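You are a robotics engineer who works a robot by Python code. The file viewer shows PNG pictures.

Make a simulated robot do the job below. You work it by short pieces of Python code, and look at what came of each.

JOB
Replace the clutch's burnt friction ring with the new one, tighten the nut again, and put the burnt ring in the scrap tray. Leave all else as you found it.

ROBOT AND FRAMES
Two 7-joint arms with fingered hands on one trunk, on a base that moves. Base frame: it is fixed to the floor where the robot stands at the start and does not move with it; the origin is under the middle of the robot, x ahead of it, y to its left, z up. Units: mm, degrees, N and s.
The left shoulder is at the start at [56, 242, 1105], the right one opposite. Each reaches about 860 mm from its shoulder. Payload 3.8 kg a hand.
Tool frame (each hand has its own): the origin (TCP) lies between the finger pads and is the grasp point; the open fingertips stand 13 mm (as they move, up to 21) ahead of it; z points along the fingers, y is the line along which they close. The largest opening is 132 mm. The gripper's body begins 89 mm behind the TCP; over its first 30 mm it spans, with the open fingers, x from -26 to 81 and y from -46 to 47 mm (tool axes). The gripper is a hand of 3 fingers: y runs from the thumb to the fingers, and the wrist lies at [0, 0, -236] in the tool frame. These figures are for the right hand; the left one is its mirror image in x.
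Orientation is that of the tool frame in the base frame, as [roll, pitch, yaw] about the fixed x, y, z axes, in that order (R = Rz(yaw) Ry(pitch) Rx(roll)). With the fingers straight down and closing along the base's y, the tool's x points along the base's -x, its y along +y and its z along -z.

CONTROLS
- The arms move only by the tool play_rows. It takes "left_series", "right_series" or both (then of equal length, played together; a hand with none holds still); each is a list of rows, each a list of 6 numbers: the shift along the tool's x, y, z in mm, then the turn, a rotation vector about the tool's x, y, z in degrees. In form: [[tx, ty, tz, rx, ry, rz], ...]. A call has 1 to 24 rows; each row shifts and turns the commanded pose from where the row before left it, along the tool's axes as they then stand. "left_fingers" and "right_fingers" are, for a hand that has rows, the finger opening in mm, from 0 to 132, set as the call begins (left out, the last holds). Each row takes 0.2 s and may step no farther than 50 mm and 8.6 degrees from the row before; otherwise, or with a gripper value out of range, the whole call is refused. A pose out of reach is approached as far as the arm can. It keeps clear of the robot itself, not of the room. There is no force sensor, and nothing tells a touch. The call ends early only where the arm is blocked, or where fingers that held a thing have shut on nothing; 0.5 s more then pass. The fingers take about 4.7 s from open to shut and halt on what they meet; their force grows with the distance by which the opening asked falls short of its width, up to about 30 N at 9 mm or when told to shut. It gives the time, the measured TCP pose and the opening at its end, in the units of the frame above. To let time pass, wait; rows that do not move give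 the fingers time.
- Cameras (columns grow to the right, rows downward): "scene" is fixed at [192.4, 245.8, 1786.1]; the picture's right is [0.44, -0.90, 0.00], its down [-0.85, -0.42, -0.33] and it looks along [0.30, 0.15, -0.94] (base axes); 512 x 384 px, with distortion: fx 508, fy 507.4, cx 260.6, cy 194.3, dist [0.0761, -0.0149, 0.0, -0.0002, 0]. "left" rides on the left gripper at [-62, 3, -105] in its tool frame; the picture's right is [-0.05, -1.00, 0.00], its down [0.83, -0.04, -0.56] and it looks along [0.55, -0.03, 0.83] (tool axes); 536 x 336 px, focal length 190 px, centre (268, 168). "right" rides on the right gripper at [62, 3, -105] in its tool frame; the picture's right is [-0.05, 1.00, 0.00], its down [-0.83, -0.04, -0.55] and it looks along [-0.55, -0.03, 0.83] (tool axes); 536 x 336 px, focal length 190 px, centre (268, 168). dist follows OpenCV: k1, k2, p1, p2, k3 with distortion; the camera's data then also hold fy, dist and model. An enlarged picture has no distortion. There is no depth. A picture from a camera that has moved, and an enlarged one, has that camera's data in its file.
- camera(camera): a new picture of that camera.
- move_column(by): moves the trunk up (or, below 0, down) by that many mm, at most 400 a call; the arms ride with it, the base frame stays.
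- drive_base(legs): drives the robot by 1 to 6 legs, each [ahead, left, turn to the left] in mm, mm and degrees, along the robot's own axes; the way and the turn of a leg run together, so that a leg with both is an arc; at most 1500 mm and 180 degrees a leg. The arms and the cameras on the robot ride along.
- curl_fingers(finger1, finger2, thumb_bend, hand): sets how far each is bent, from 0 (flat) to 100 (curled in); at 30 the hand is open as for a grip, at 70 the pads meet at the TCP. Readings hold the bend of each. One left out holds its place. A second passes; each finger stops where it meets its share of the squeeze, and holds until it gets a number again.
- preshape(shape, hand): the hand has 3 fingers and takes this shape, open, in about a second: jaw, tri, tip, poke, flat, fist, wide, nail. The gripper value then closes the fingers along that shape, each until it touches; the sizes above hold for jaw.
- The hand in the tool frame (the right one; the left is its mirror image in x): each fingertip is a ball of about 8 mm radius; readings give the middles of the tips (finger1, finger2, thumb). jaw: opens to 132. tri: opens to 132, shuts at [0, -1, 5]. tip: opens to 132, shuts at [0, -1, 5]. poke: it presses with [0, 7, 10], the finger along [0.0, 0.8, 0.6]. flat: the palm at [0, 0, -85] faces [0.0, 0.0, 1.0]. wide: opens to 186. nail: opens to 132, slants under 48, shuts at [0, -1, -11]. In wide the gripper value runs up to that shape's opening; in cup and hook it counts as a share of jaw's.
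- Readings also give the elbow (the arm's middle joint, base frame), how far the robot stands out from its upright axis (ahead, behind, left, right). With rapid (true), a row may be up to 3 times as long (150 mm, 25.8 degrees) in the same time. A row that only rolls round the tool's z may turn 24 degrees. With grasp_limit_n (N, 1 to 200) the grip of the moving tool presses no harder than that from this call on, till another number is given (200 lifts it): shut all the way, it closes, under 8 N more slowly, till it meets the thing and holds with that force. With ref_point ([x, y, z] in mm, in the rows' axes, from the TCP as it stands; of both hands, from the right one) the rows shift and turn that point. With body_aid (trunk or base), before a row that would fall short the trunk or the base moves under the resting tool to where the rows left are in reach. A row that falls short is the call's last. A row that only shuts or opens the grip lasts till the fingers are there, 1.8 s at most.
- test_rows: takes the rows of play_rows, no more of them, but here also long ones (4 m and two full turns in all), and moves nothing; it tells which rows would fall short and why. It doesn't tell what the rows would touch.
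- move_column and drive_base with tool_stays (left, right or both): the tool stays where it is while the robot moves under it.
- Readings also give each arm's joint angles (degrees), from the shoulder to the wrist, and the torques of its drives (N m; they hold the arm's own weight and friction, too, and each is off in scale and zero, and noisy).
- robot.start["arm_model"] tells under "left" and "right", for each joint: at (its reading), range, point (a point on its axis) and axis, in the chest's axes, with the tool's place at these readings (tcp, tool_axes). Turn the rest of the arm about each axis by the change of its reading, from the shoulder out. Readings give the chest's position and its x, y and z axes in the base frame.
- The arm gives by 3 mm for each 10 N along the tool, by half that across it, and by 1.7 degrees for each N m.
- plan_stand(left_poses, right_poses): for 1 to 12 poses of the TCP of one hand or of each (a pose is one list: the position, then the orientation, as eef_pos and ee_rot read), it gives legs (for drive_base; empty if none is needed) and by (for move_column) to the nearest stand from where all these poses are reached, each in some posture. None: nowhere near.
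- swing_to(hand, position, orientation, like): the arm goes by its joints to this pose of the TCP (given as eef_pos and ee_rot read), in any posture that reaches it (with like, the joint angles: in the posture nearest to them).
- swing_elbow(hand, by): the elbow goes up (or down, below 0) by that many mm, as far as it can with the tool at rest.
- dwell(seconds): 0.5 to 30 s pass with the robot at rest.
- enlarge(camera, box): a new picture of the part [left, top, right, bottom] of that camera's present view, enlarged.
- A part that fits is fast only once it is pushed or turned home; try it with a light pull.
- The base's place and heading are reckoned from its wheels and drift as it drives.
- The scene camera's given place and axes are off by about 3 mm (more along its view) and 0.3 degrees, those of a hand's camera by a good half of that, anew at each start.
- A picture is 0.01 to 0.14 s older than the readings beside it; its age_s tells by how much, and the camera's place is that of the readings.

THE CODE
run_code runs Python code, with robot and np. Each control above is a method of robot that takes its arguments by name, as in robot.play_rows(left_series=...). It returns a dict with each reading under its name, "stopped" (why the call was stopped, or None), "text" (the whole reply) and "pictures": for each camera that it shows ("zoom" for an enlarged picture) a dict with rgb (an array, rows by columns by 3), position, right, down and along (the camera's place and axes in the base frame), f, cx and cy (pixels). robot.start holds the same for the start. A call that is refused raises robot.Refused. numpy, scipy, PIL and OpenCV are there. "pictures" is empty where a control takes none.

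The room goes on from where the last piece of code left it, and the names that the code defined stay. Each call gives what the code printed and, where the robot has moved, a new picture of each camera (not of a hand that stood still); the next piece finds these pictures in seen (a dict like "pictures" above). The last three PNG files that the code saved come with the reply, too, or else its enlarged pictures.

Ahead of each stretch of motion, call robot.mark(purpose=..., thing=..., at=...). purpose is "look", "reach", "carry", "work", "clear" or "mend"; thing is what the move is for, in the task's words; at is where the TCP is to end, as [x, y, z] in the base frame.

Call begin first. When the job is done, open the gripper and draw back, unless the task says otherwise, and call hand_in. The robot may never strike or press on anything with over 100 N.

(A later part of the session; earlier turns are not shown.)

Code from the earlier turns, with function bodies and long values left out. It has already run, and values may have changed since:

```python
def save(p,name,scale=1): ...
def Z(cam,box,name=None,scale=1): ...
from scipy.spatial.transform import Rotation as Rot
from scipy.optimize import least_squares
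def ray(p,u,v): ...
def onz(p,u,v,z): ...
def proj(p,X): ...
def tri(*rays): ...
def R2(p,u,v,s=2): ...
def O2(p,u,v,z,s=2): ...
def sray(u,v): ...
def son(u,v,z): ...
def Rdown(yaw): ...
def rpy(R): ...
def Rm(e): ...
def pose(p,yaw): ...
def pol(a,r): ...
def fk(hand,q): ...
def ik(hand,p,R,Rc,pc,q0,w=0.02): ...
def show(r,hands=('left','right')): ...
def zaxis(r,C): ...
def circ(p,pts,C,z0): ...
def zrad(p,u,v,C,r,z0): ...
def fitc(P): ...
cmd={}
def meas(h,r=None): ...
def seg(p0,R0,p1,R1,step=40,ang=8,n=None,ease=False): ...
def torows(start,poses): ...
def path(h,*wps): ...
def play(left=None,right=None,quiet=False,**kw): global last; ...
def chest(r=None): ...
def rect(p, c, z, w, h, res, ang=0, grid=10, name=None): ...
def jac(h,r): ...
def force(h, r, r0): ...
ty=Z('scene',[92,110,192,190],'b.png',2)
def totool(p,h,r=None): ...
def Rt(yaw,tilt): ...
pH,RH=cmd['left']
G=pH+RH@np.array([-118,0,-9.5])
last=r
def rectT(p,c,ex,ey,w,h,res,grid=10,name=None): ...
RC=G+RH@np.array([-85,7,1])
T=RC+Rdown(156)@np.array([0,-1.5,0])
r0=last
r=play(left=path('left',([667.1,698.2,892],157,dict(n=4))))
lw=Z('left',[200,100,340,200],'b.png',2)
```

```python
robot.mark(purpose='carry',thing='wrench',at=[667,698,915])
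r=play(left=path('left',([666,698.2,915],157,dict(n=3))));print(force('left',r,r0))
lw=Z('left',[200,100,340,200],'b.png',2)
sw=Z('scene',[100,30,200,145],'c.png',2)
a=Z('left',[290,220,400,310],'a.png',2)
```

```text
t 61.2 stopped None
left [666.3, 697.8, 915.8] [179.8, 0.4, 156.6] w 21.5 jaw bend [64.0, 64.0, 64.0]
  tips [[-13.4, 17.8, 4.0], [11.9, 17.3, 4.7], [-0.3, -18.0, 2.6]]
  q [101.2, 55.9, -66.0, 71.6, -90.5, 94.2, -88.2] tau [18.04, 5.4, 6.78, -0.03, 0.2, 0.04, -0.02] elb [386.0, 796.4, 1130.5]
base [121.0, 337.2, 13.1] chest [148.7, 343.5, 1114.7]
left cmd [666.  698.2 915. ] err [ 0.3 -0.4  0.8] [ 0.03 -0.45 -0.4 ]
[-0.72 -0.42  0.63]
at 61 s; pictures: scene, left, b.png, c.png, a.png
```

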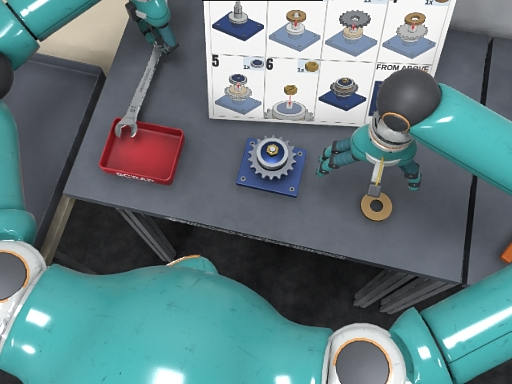

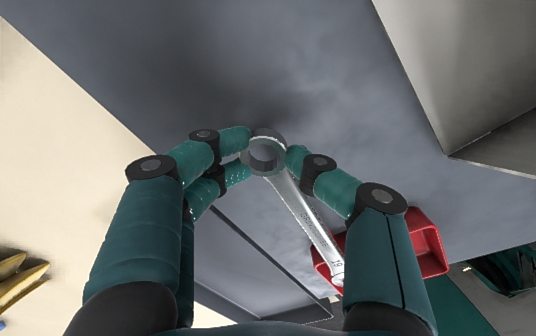

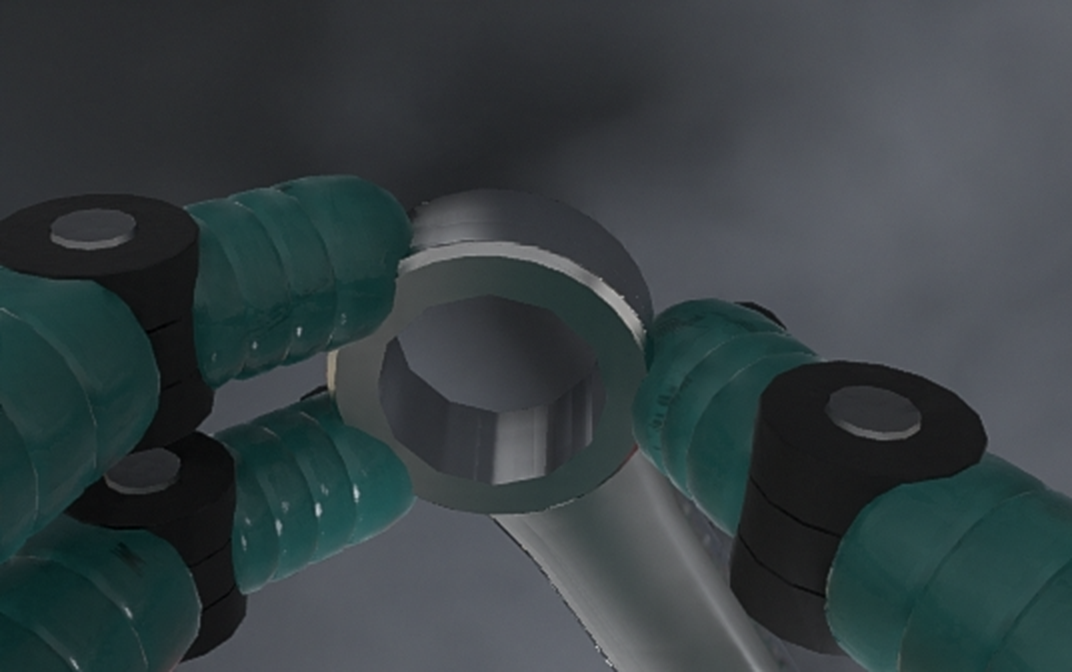

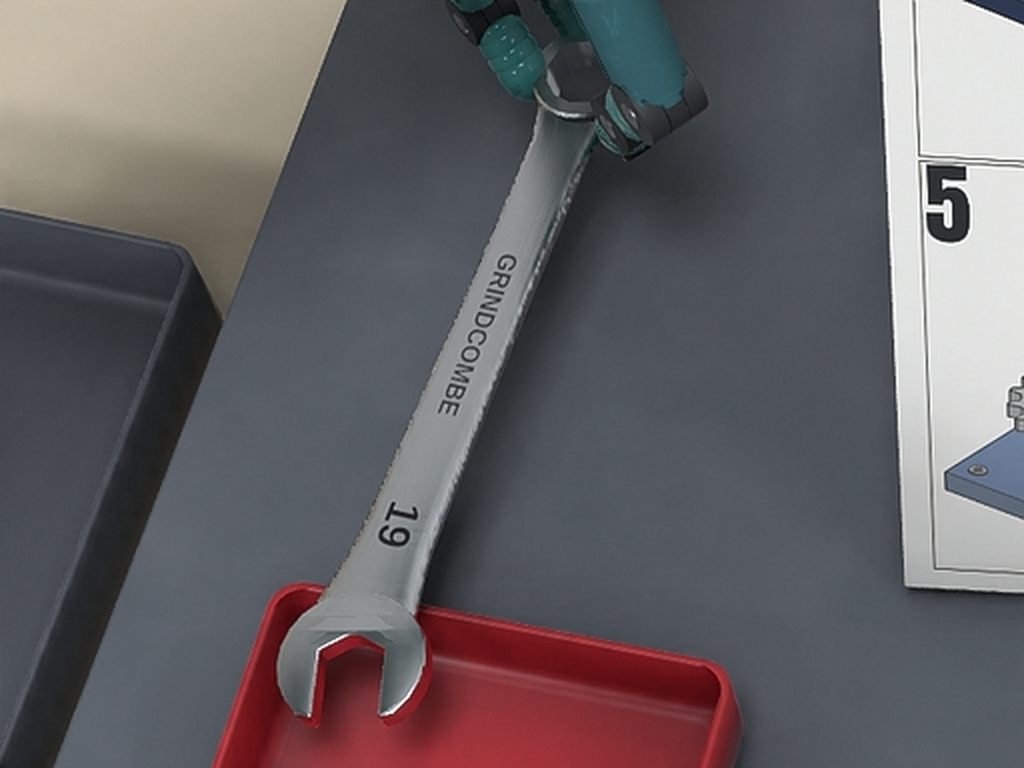

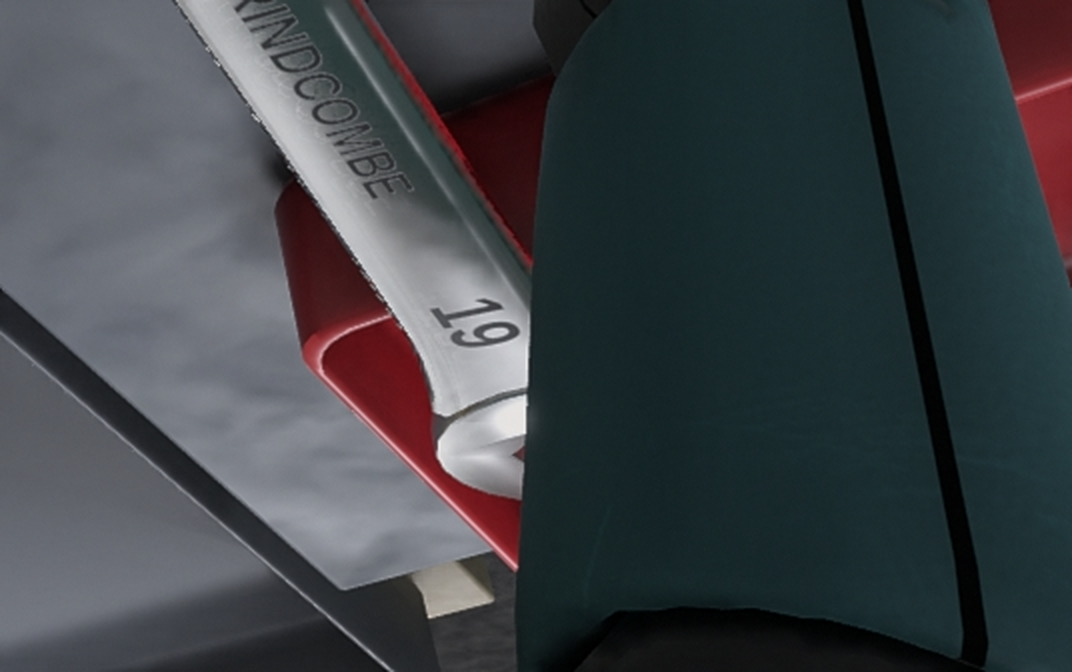

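```python
t=totool(lw,'left')
for z in (-4,-2,0,2): 
    P=np.array([O2(t,u,v,z) for u,v in [(380,385),(606,392),(487,295),(497,485)]]);print(z,P.mean(0),np.linalg.norm(P[0]-P[1]),np.linalg.norm(P[2]-P[3]))
sh=Z('scene',[95,100,165,152])
rect(sh,[473,676],900.5,70,60,0.07,8,grid=5,name='a.png')
cmd['right']=(np.array([540,220,1020.]),Rdown(193))
PR=path('right',([500,480,1020],190),([472,660,960],188),([472,670,903],188))
print(robot.test_rows(right_series=torows(cmd['right'],PR))['text'])
Rc,pc=chest();print(ik('right',[472,670,903],Rdown(188),Rc,pc,np.array(last['right_joint angles'])))
```

```text
-4 [-0.95  3.81 -4.  ] 21.032561574838763 20.62607350951388
-2 [ 0.25  3.8  -2.  ] 21.44433777419245 21.029891471825138
0 [1.44 3.79 0.  ] 21.856113973546137 21.4337094341364
2 [2.64 3.79 2.  ] 22.26789017289983 21.83752739644766
every row is in reach
right fingertips at the last pose, as now bent (base frame): [[449.0, 741.0, 898.0], [473.0, 744.0, 898.0], [482.0, 595.0, 899.0]]
(array([122.91,  -5.4 , -75.37,  48.8 ,  94.66, -88.93,  -5.28]), np.float64(0.03363780726065463), array([ 456.74,  371.4 , 1142.47]))
at 61 s; pictures: scene, a.png
```

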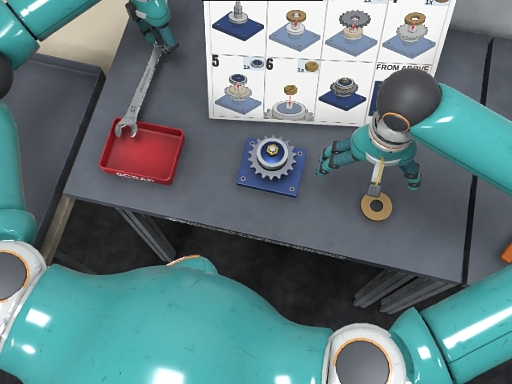

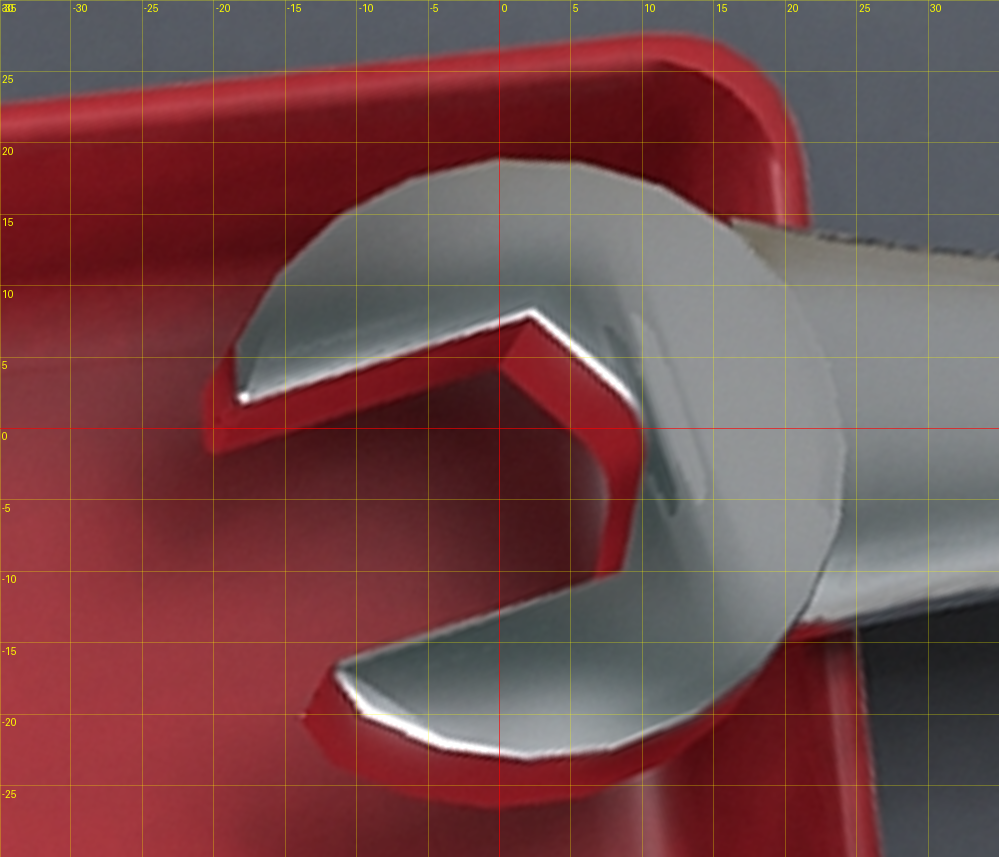

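```python
def Rz(a): return Rot.from_euler('z',a,degrees=True).as_matrix()
def Rax(v,a): return Rot.from_rotvec(np.array(v,float)/np.linalg.norm(v)*a,degrees=True).as_matrix()
RL=Rax(np.r_[pol(105,1),0],4.0)@Rdown(162.2)
print(RL@RL.T, Rax(np.r_[pol(105,1),0],4.0)@np.r_[pol(195,1),0])
robot.mark(purpose='reach',thing='wrench',at=[475,641,935])
PR=path('right',([510,430,1020],194,dict(n=5)),([482,590,985],195,dict(n=4)),([475,641,945],195,dict(n=3)),([475,641,930],195,dict(n=2)))
r=play(left=path('left',([664,688.4,901],RL,dict(n=8))),right=PR,right_fingers=52)
rw=Z('right',[170,60,370,200],'b.png',2);rect(rw,[475,641],901,90,80,0.1,15,name='a.png')
lw=Z('left',[200,100,340,200],'c.png',2)
```

```text
[[ 1.  0.  0.]
 [ 0.  1. -0.]
 [ 0. -0.  1.]] [-0.96 -0.26  0.07]
t 64.3 stopped None
left [664.3, 687.9, 901.4] [-177.8, -3.5, 161.8] w 21.5 jaw bend [64.0, 64.0, 64.0]
  tips [[-13.4, 17.8, 4.0], [11.9, 17.3, 4.7], [-0.3, -18.0, 2.6]]
  q [101.1, 52.5, -66.7, 67.0, -89.0, 96.6, -84.2] tau [19.12, 6.54, 6.52, 0.47, 0.27, 0.25, 0.04] elb [395.6, 782.0, 1119.4]
right [473.5, 641.2, 930.6] [-179.9, -0.2, -165.3] w 51.4 jaw bend [54.0, 54.0, 54.0]
  tips [[11.9, 33.9, 4.5], [-12.2, 33.8, 5.0], [-0.1, -35.0, 3.8]]
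  q [123.4, 2.3, -74.0, 61.1, 96.0, -91.0, -6.8] tau [15.33, 4.73, 5.31, -1.04, -0.01, 0.18, 0.23] elb [486.2, 340.9, 1161.4]
base [121.0, 337.2, 13.1] chest [148.8, 343.7, 1114.5]
left cmd [664.  688.4 901. ] err [ 0.3 -0.5  0.4] [ 0.01  0.14 -0.33]
right cmd [475. 641. 930.] err [-1.5  0.2  0.6] [-0.15  0.17 -0.3 ]
at 64 s; pictures: scene, right, left, b.png, a.png, c.png
```

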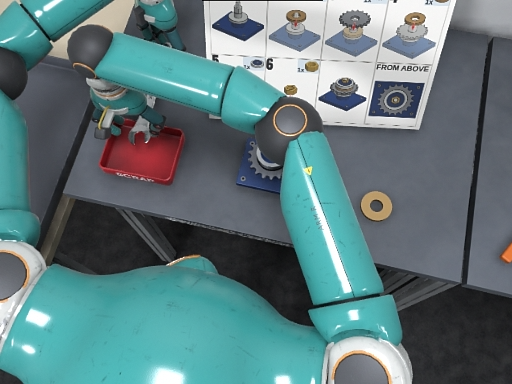

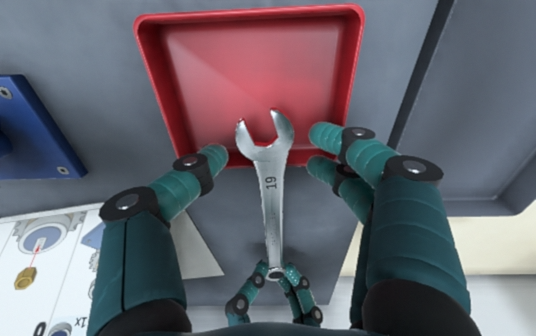

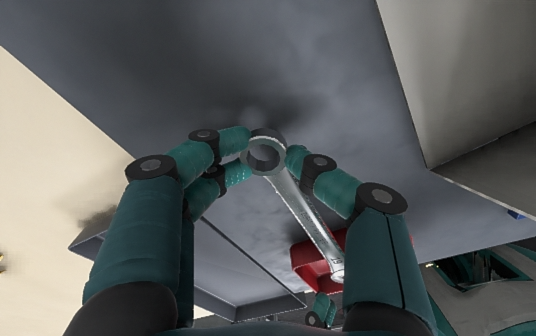

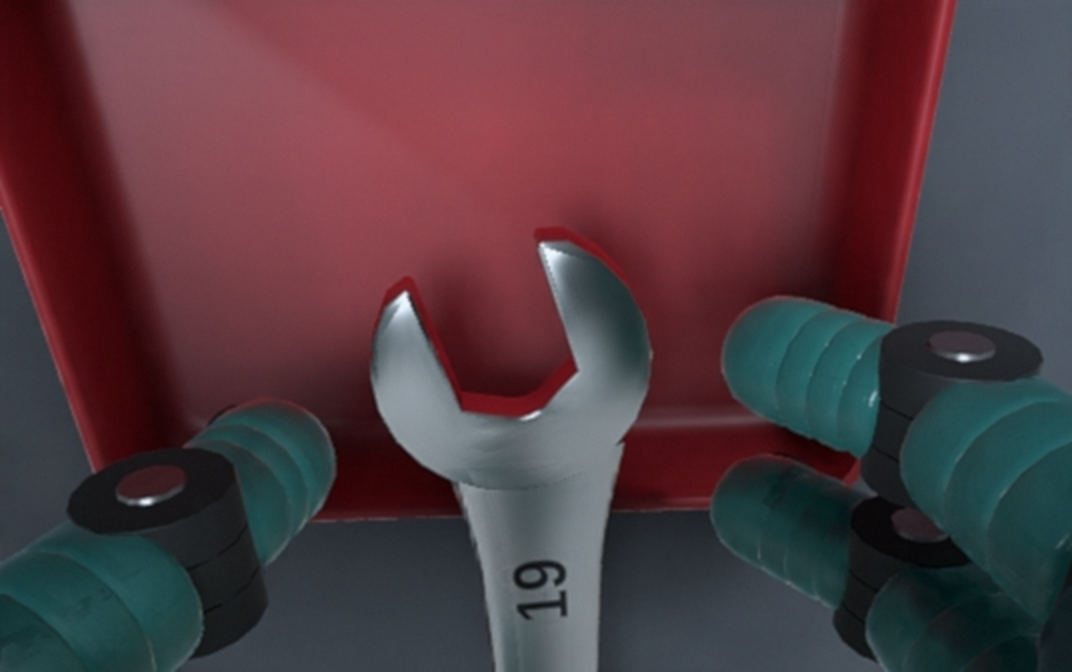

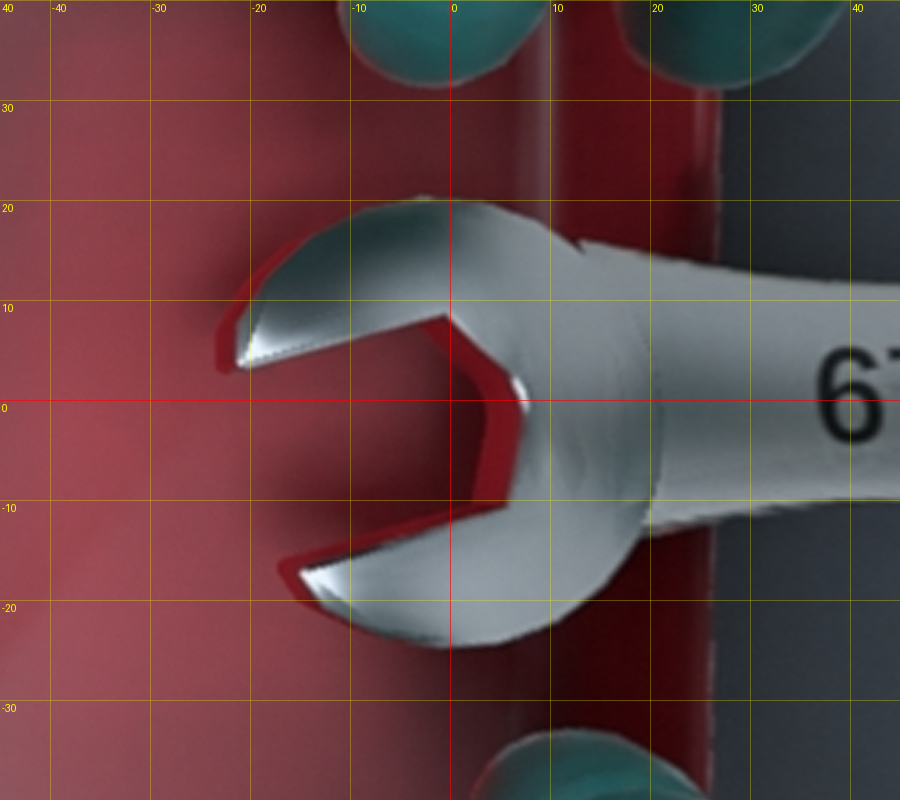

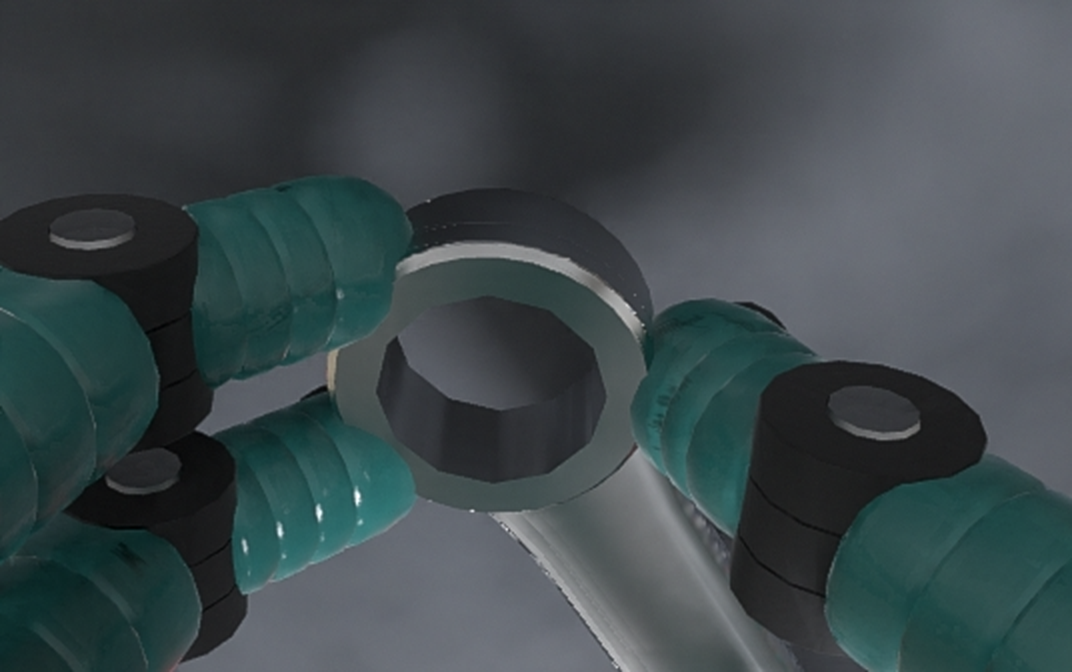

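```python
sh=Z('scene',[105,105,175,157],'a.png',2)
rw2=Z('right',[220,100,310,170],'b.png',2)
rw3=Z('right',[230,245,320,305],'c.png',2)
rf=seen['right']
for z in (893,896,899):
    print(z,[onz(rf,u,v,z)[:2]@[-.232,.973] for u,v in [(136,35),(364,35)]],[(O2(ty,u,v,z)-[0.6,5.5,0])[:2]@[-.232,.973] for u,v in [(800,590),(120,465)]])
```

```text
893 [np.float64(434.3264875041404), np.float64(574.6426264173273)] [np.float64(431.66682720794176), np.float64(570.8490792996815)]
896 [np.float64(436.05044566194795), np.float64(573.4125605980151)] [np.float64(430.85274414711563), np.float64(569.5674710386816)]
899 [np.float64(437.77440381975555), np.float64(572.1824947787029)] [np.float64(430.0386610862895), np.float64(568.2858627776818)]
at 64 s; pictures: a.png, b.png, c.png
```

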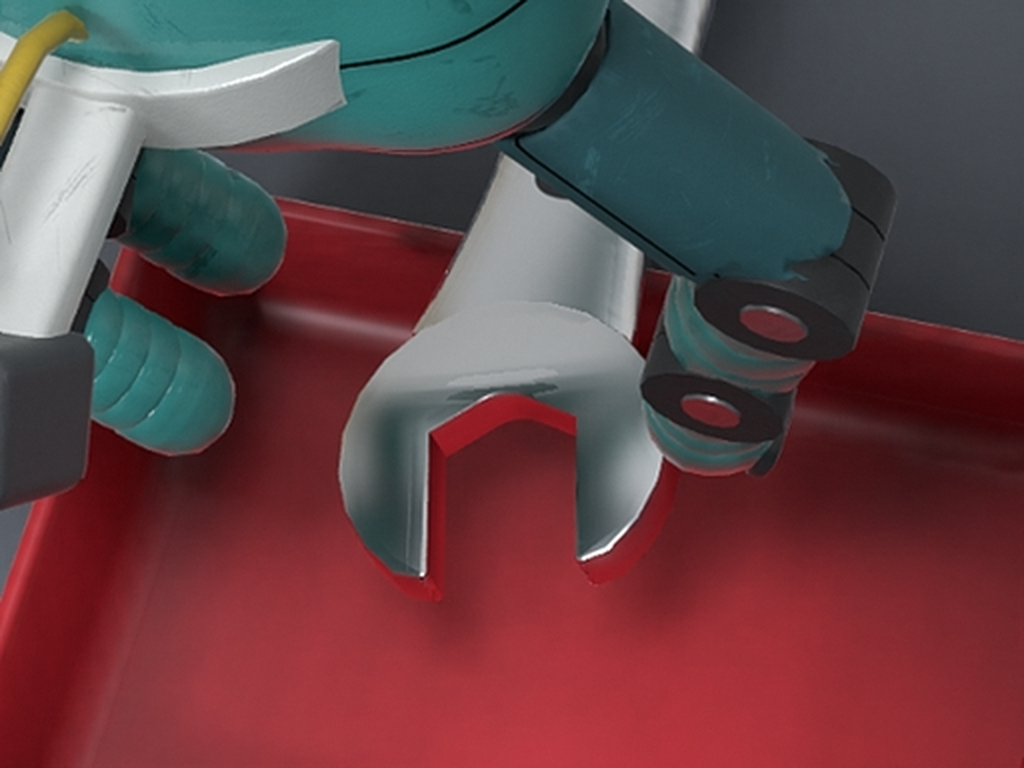

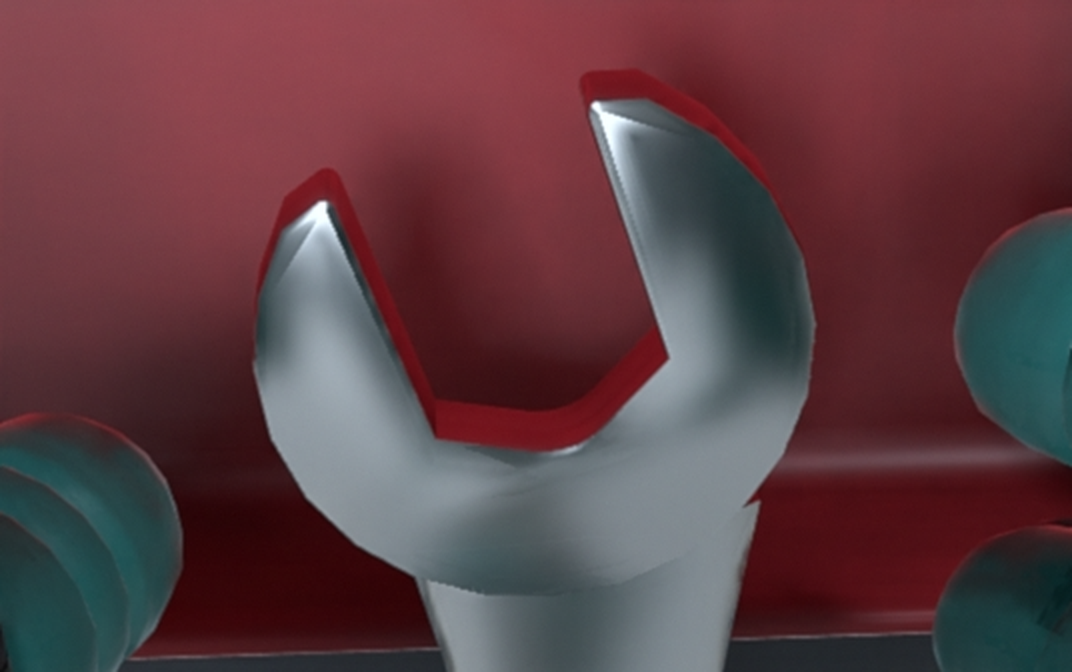

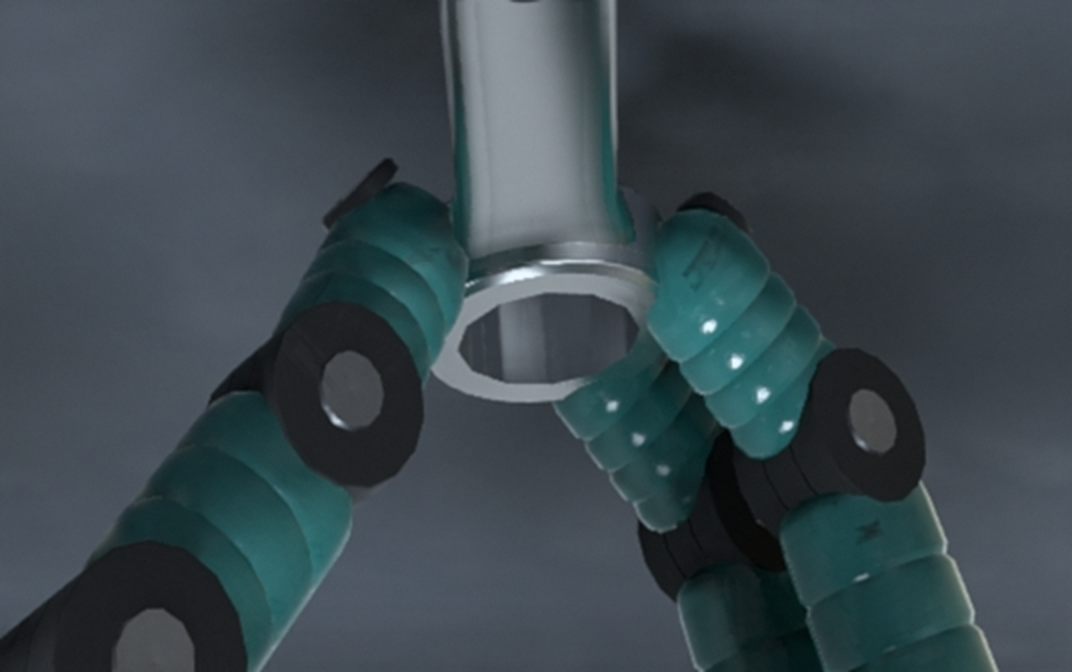

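```python
JM={'tipL':(-14.3,9.75,0),'inL':(6.75,9.75,0),'inR':(6.75,-9.75,0),'tipR':(-14.3,-9.75,0),
    'tipLb':(-14.3,9.75,-7.7),'inLb':(6.75,9.75,-7.7),'inRb':(6.75,-9.75,-7.7),'tipRb':(-14.3,-9.75,-7.7)}
OFF=np.array([0.6,5.5,0])
def p2(p,X): return (proj(p,X)+0.5)*2-0.5
def fitjaw(obs,x0):
    def f(x):
        R=Rot.from_euler('xyz',x[3:6],degrees=True).as_matrix();res=[]
        for p,d,isscene in obs:
            for k,uv in d.items():
                res+=list((p2(p,x[:3]+R@JM[k]+(x[6:9] if isscene else 0))-uv)/2)
        return np.r_[res,(x[6:9]-OFF)/2]
    s=least_squares(f,np.r_[x0,OFF]);return s.x,np.abs(s.fun).max()
x,e=fitjaw([(sh,{'tipL':(427,577),'inL':(428,431),'inR':(576,414),'tipR':(579,562),'inLb':(446,455),'tipLb':(443,602),'tipRb':(594,587)},1),
            (rw2,{'tipL':(589,99),'inL':(669,358),'inR':(436,437),'tipR':(328,197),'tipLb':(580,71),'inRb':(436,399),'tipRb':(334,163)},0)],[470,638,905,0,0,30])
print(x,e)
Rj=Rot.from_euler('xyz',x[3:6],degrees=True).as_matrix();print(Rj[:,2],Rj@np.r_[pol(-15,1),0],x[:3]+Rj@[3,0,0])
```

```text
[469.45 637.11 906.61  -3.88   0.57  30.83   1.12   3.3   -0.32] 1.9803843376619739
[-0.03  0.06  1.  ] [0.96 0.27 0.01] [472.02 638.65 906.58]
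at 64 s; pictures: none, as the robot has not moved
```

```python
a_prev=a
a=Z('left',[290,220,400,310],'a.png',2)
import time;time.sleep(3.5)
b=Z('left',[290,220,400,310],'b.png',2)
rw2b=Z('right',[220,100,310,170],'c.png',2)
```

```text
at 64 s; pictures: a.png, b.png, c.png
```

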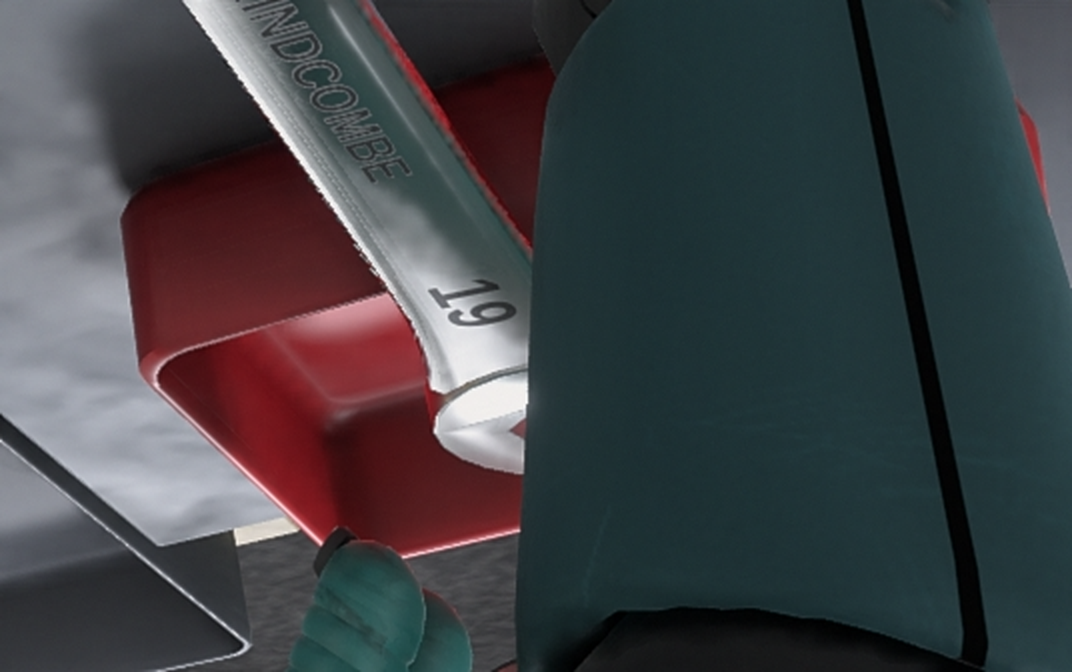

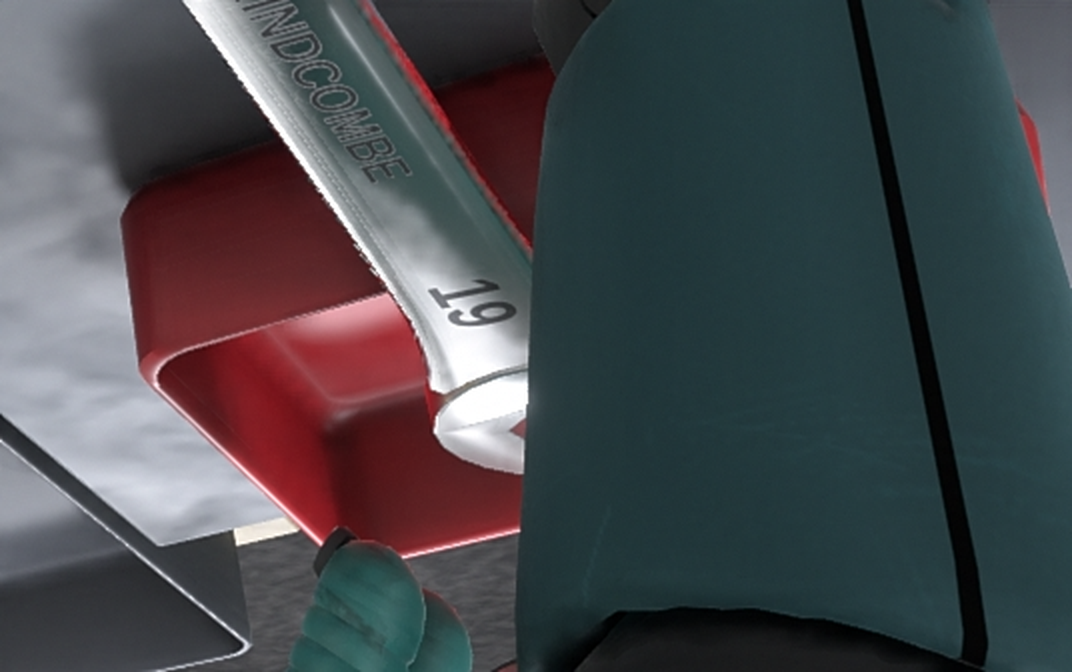

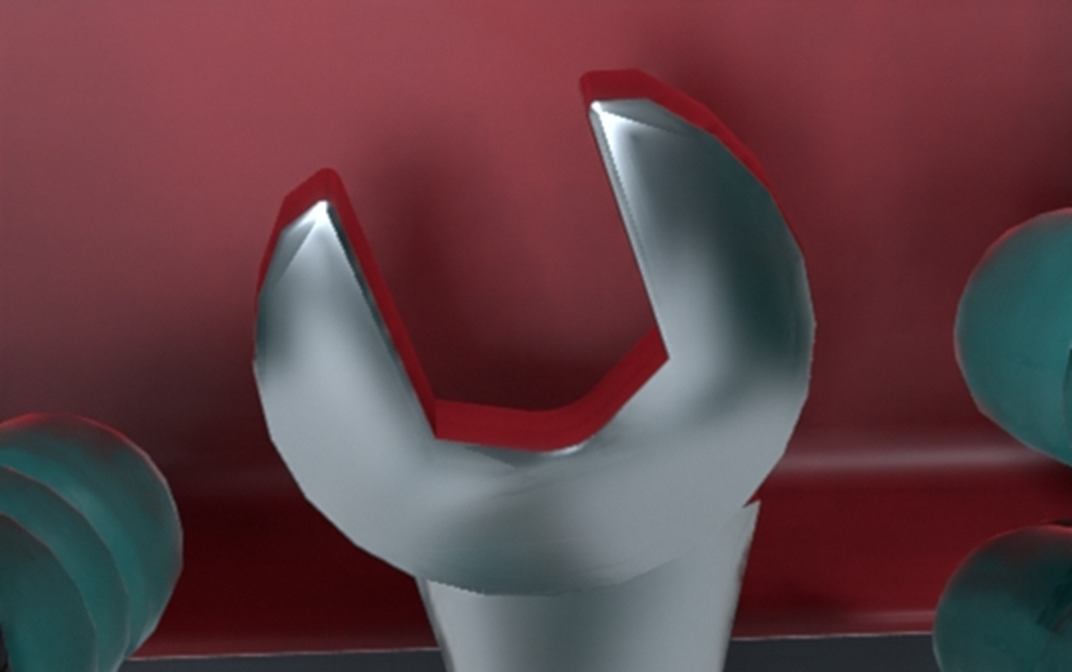

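```python
Hc=x[:3]+Rj@[3,0,0]
o,d=R2(rw3,548,338)
s=least_squares(lambda s:np.linalg.norm((o+d*s[0]-Hc)[:2])-200,[300]).x[0];print('ring top in right frame',o+d*s)
mL,RLm=meas('left');print('ring top in left frame',mL+RLm@[1,3.8,-0.8])
ringT=np.array([0.5,3.8,5.7])
pL,RL=cmd['left'];rc=pL+RL@ringT
RL2=Rax(np.r_[pol(15.8,1),0],3.8)@RL;pL2=rc-RL2@ringT
mR,_=meas('right');dR=cmd['right'][0]-mR
tR=Hc+Rdown(195)@np.array([0,-1.0,0])+[0,0,-2.5+4.3]+dR;print(tR)
robot.mark(purpose='reach',thing='wrench',at=[float(v) for v in tR])
r0=last
r=play(left=path('left',(pL2,RL2,dict(n=3))),right=path('right',(tR+[0,0,8],195,dict(n=2)),(tR,195,dict(n=2))))
rw2=Z('right',[200,100,340,200],'a.png',2)
sh=Z('scene',[105,105,175,157],'b.png',2)
rw3=Z('right',[230,255,320,315],'c.png',2)
```

```text
ring top in right frame [664.75 692.09 904.31]
ring top in left frame [664.59 691.84 902.11]
[473.78 637.48 907.78]
t 65.5 stopped None
left [665.1, 687.8, 901.3] [179.1, -5.4, 162.1] w 21.5 jaw bend [64.0, 64.0, 64.0]
  tips [[-13.4, 17.8, 4.0], [11.9, 17.3, 4.7], [-0.3, -18.0, 2.6]]
  q [102.3, 51.1, -68.4, 66.7, -91.0, 97.9, -83.0] tau [19.32, 6.42, 6.7, 0.46, 0.2, 0.26, -0.02] elb [402.0, 776.2, 1122.4]
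right [473.4, 638.6, 908.9] [-179.8, -0.1, -165.2] w 51.4 jaw bend [54.0, 54.0, 54.0]
  tips [[11.9, 33.9, 4.5], [-12.2, 33.8, 5.0], [-0.1, -35.0, 3.8]]
  q [121.0, 2.5, -75.2, 63.2, 94.4, -89.4, -5.7] tau [15.16, 3.91, 5.48, -1.26, -0.07, 0.17, 0.22] elb [493.8, 338.9, 1145.5]
base [121.0, 337.2, 13.1] chest [148.9, 343.6, 1114.5]
left cmd [664.1  688.04 900.76] err [ 1.   -0.24  0.54] [-0.12 -0.03 -0.27]
right cmd [473.78 637.48 907.78] err [-0.38  1.12  1.12] [-0.22  0.05 -0.2 ]
at 66 s; pictures: scene, right, left, a.png, b.png, c.png
```

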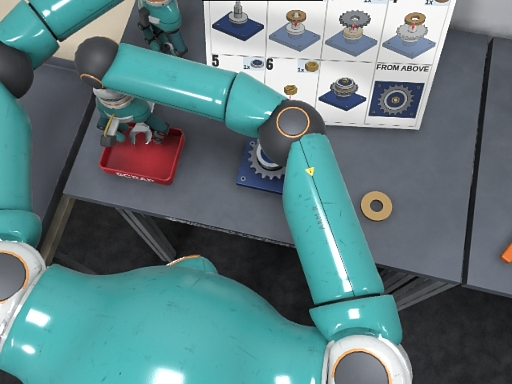

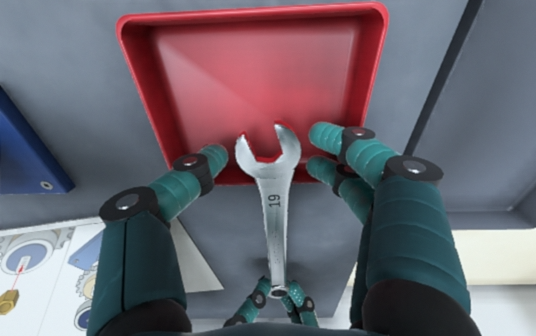

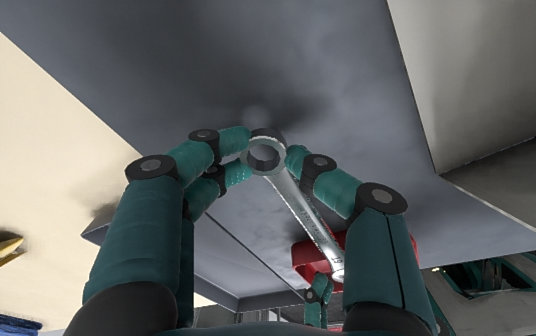

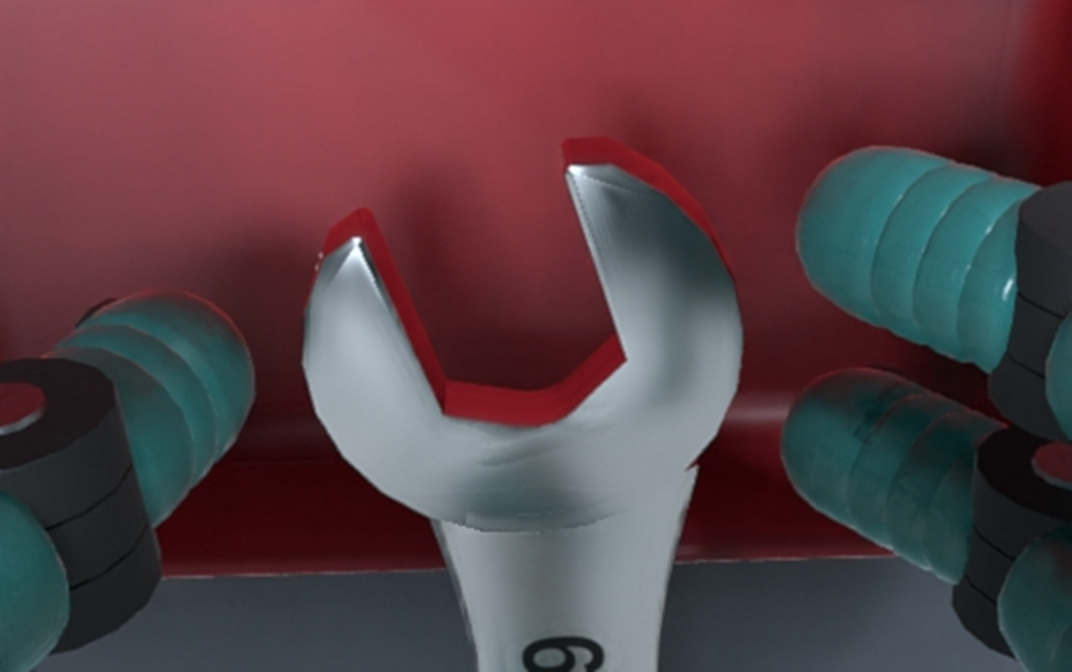

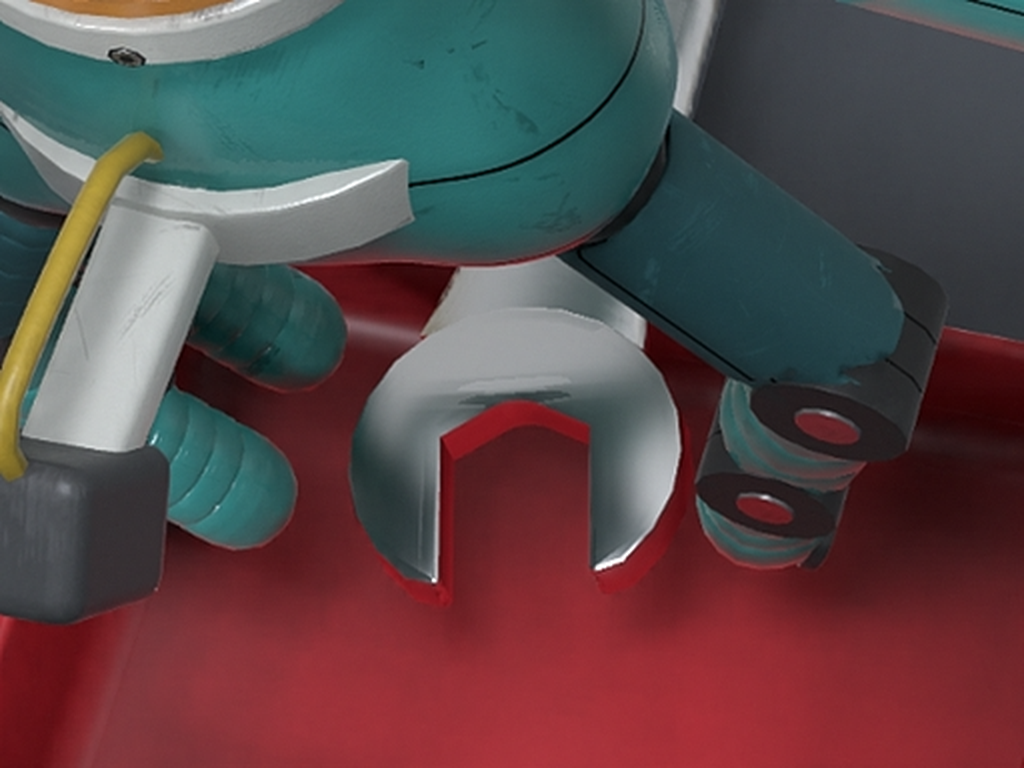

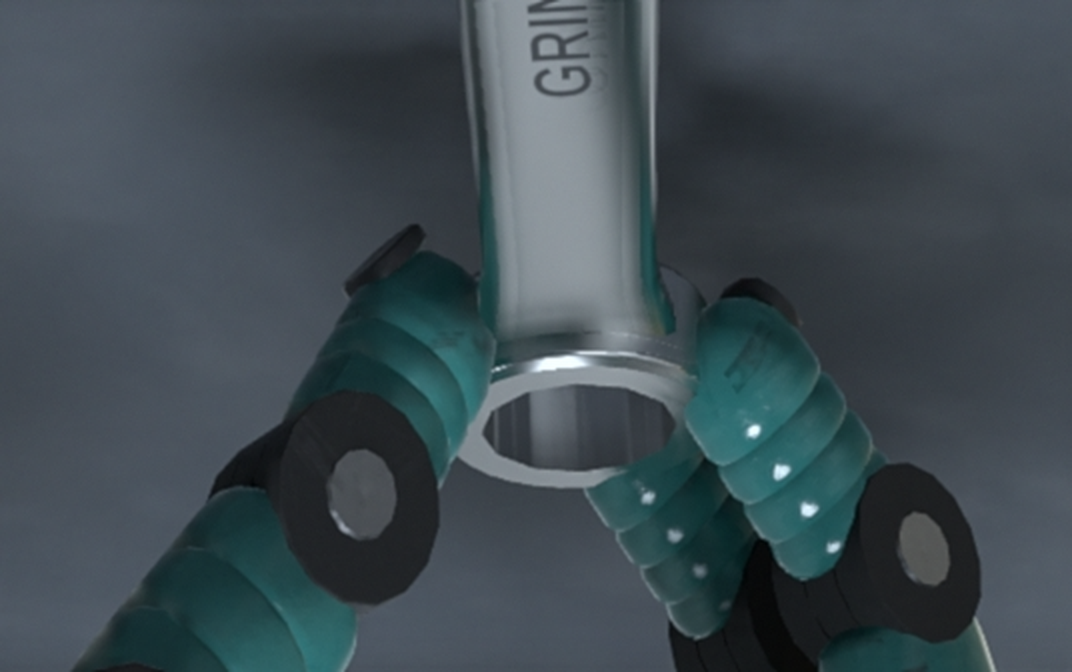

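```python
x,e=fitjaw([(sh,{'tipL':(438,583),'inL':(440,436),'inR':(589,424),'tipR':(594,571),'inLb':(455,458),'tipLb':(452,606),'tipRb':(606,595)},1),
            (rw2,{'tipL':(564,164),'inL':(627,361),'inR':(444,415),'tipR':(361,234),'tipLb':(561,139),'inRb':(446,379),'tipRb':(369,204)},0)],[470,638,905,0,0,30])
print(x,e)
Rj=Rot.from_euler('xyz',x[3:6],degrees=True).as_matrix();Hc=x[:3]+Rj@[3,0,0];mR,RR=meas('right');print(Hc,RR.T@(Hc-mR))
t=totool(rw2,'right');print(t['position'],p2(t,np.array(last['right_fingertips'])))
for z in (1,3,5): 
    P=np.array([O2(t,u,v,z) for u,v in [(303,362),(743,330),(530,529),(345,460),(712,445),(695,222),(320,275)]]);print(z,fitc(P))
```

```text
[471.28 635.16 903.39  -0.8   -0.78  30.71   0.14   4.57  -0.12] 1.5833457198141332
[473.85 636.7  903.43] [ 0.04 -1.94  5.47]
[  61.36    1.42 -104.4 ] [[905.21 231.41]
 [876.77 447.8 ]
 [186.   383.43]]
1 (array([ 2.39, -1.74]), np.float64(20.659099906487373), np.float64(0.33988948808544395))
3 (array([ 1.27, -1.8 ]), np.float64(21.05111813210257), np.float64(0.34633908533932617))
5 (array([ 0.16, -1.86]), np.float64(21.44313635771778), np.float64(0.35278868259319995))
at 66 s; pictures: none, as the robot has not moved
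```

```python
tR=cmd['right'][0]+Rdown(195)@np.array([0,-2.6,3.8])
robot.mark(purpose='reach',thing='wrench',at=[float(v) for v in tR])
r=play(right=path('right',(tR,195,dict(n=1))),quiet=True)
r=play(right=[cmd['right']],right_fingers=0,grasp_limit_n=12);show(r,['left'])
rw2=Z('right',[200,100,340,200],'a.png',2)
sh=Z('scene',[105,105,175,157],'b.png',2)
rw3=Z('right',[230,255,320,315],'c.png',2)
```

```text
t 67.6 stopped None
right [474.1, 634.6, 904.1] [-179.9, -0.1, -165.3] w 36.4 jaw bend [59.0, 59.0, 59.0]
  tips [[12.3, 25.1, 4.5], [-11.5, 26.5, 4.8], [-0.4, -26.5, 3.8]]
  q [120.4, 3.1, -75.4, 64.4, 94.0, -89.1, -5.3] tau [15.16, 5.13, 5.55, -0.43, -0.02, 0.11, 0.24] elb [494.7, 334.5, 1144.4]
base [121.0, 337.2, 13.1] chest [148.9, 343.6, 1114.5]
right cmd [474.45 634.97 903.98] err [-0.35 -0.37  0.12] [-0.12  0.07 -0.3 ]
t 67.6 stopped None
left [665.1, 687.8, 901.4] [179.1, -5.3, 162.2] w 21.5 jaw bend [64.0, 65.0, 64.0]
  tips [[-13.4, 17.8, 4.0], [11.9, 17.3, 4.7], [-0.3, -18.0, 2.6]]
  q [102.3, 51.1, -68.4, 66.6, -90.9, 97.8, -83.0] tau [18.92, 6.13, 6.48, 0.28, 0.13, 0.28, -0.08] elb [404.4, 777.1, 1124.4]
base [121.0, 337.2, 13.1] chest [148.9, 343.6, 1114.5]
at 68 s; pictures: scene, right, a.png, b.png, c.png
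```

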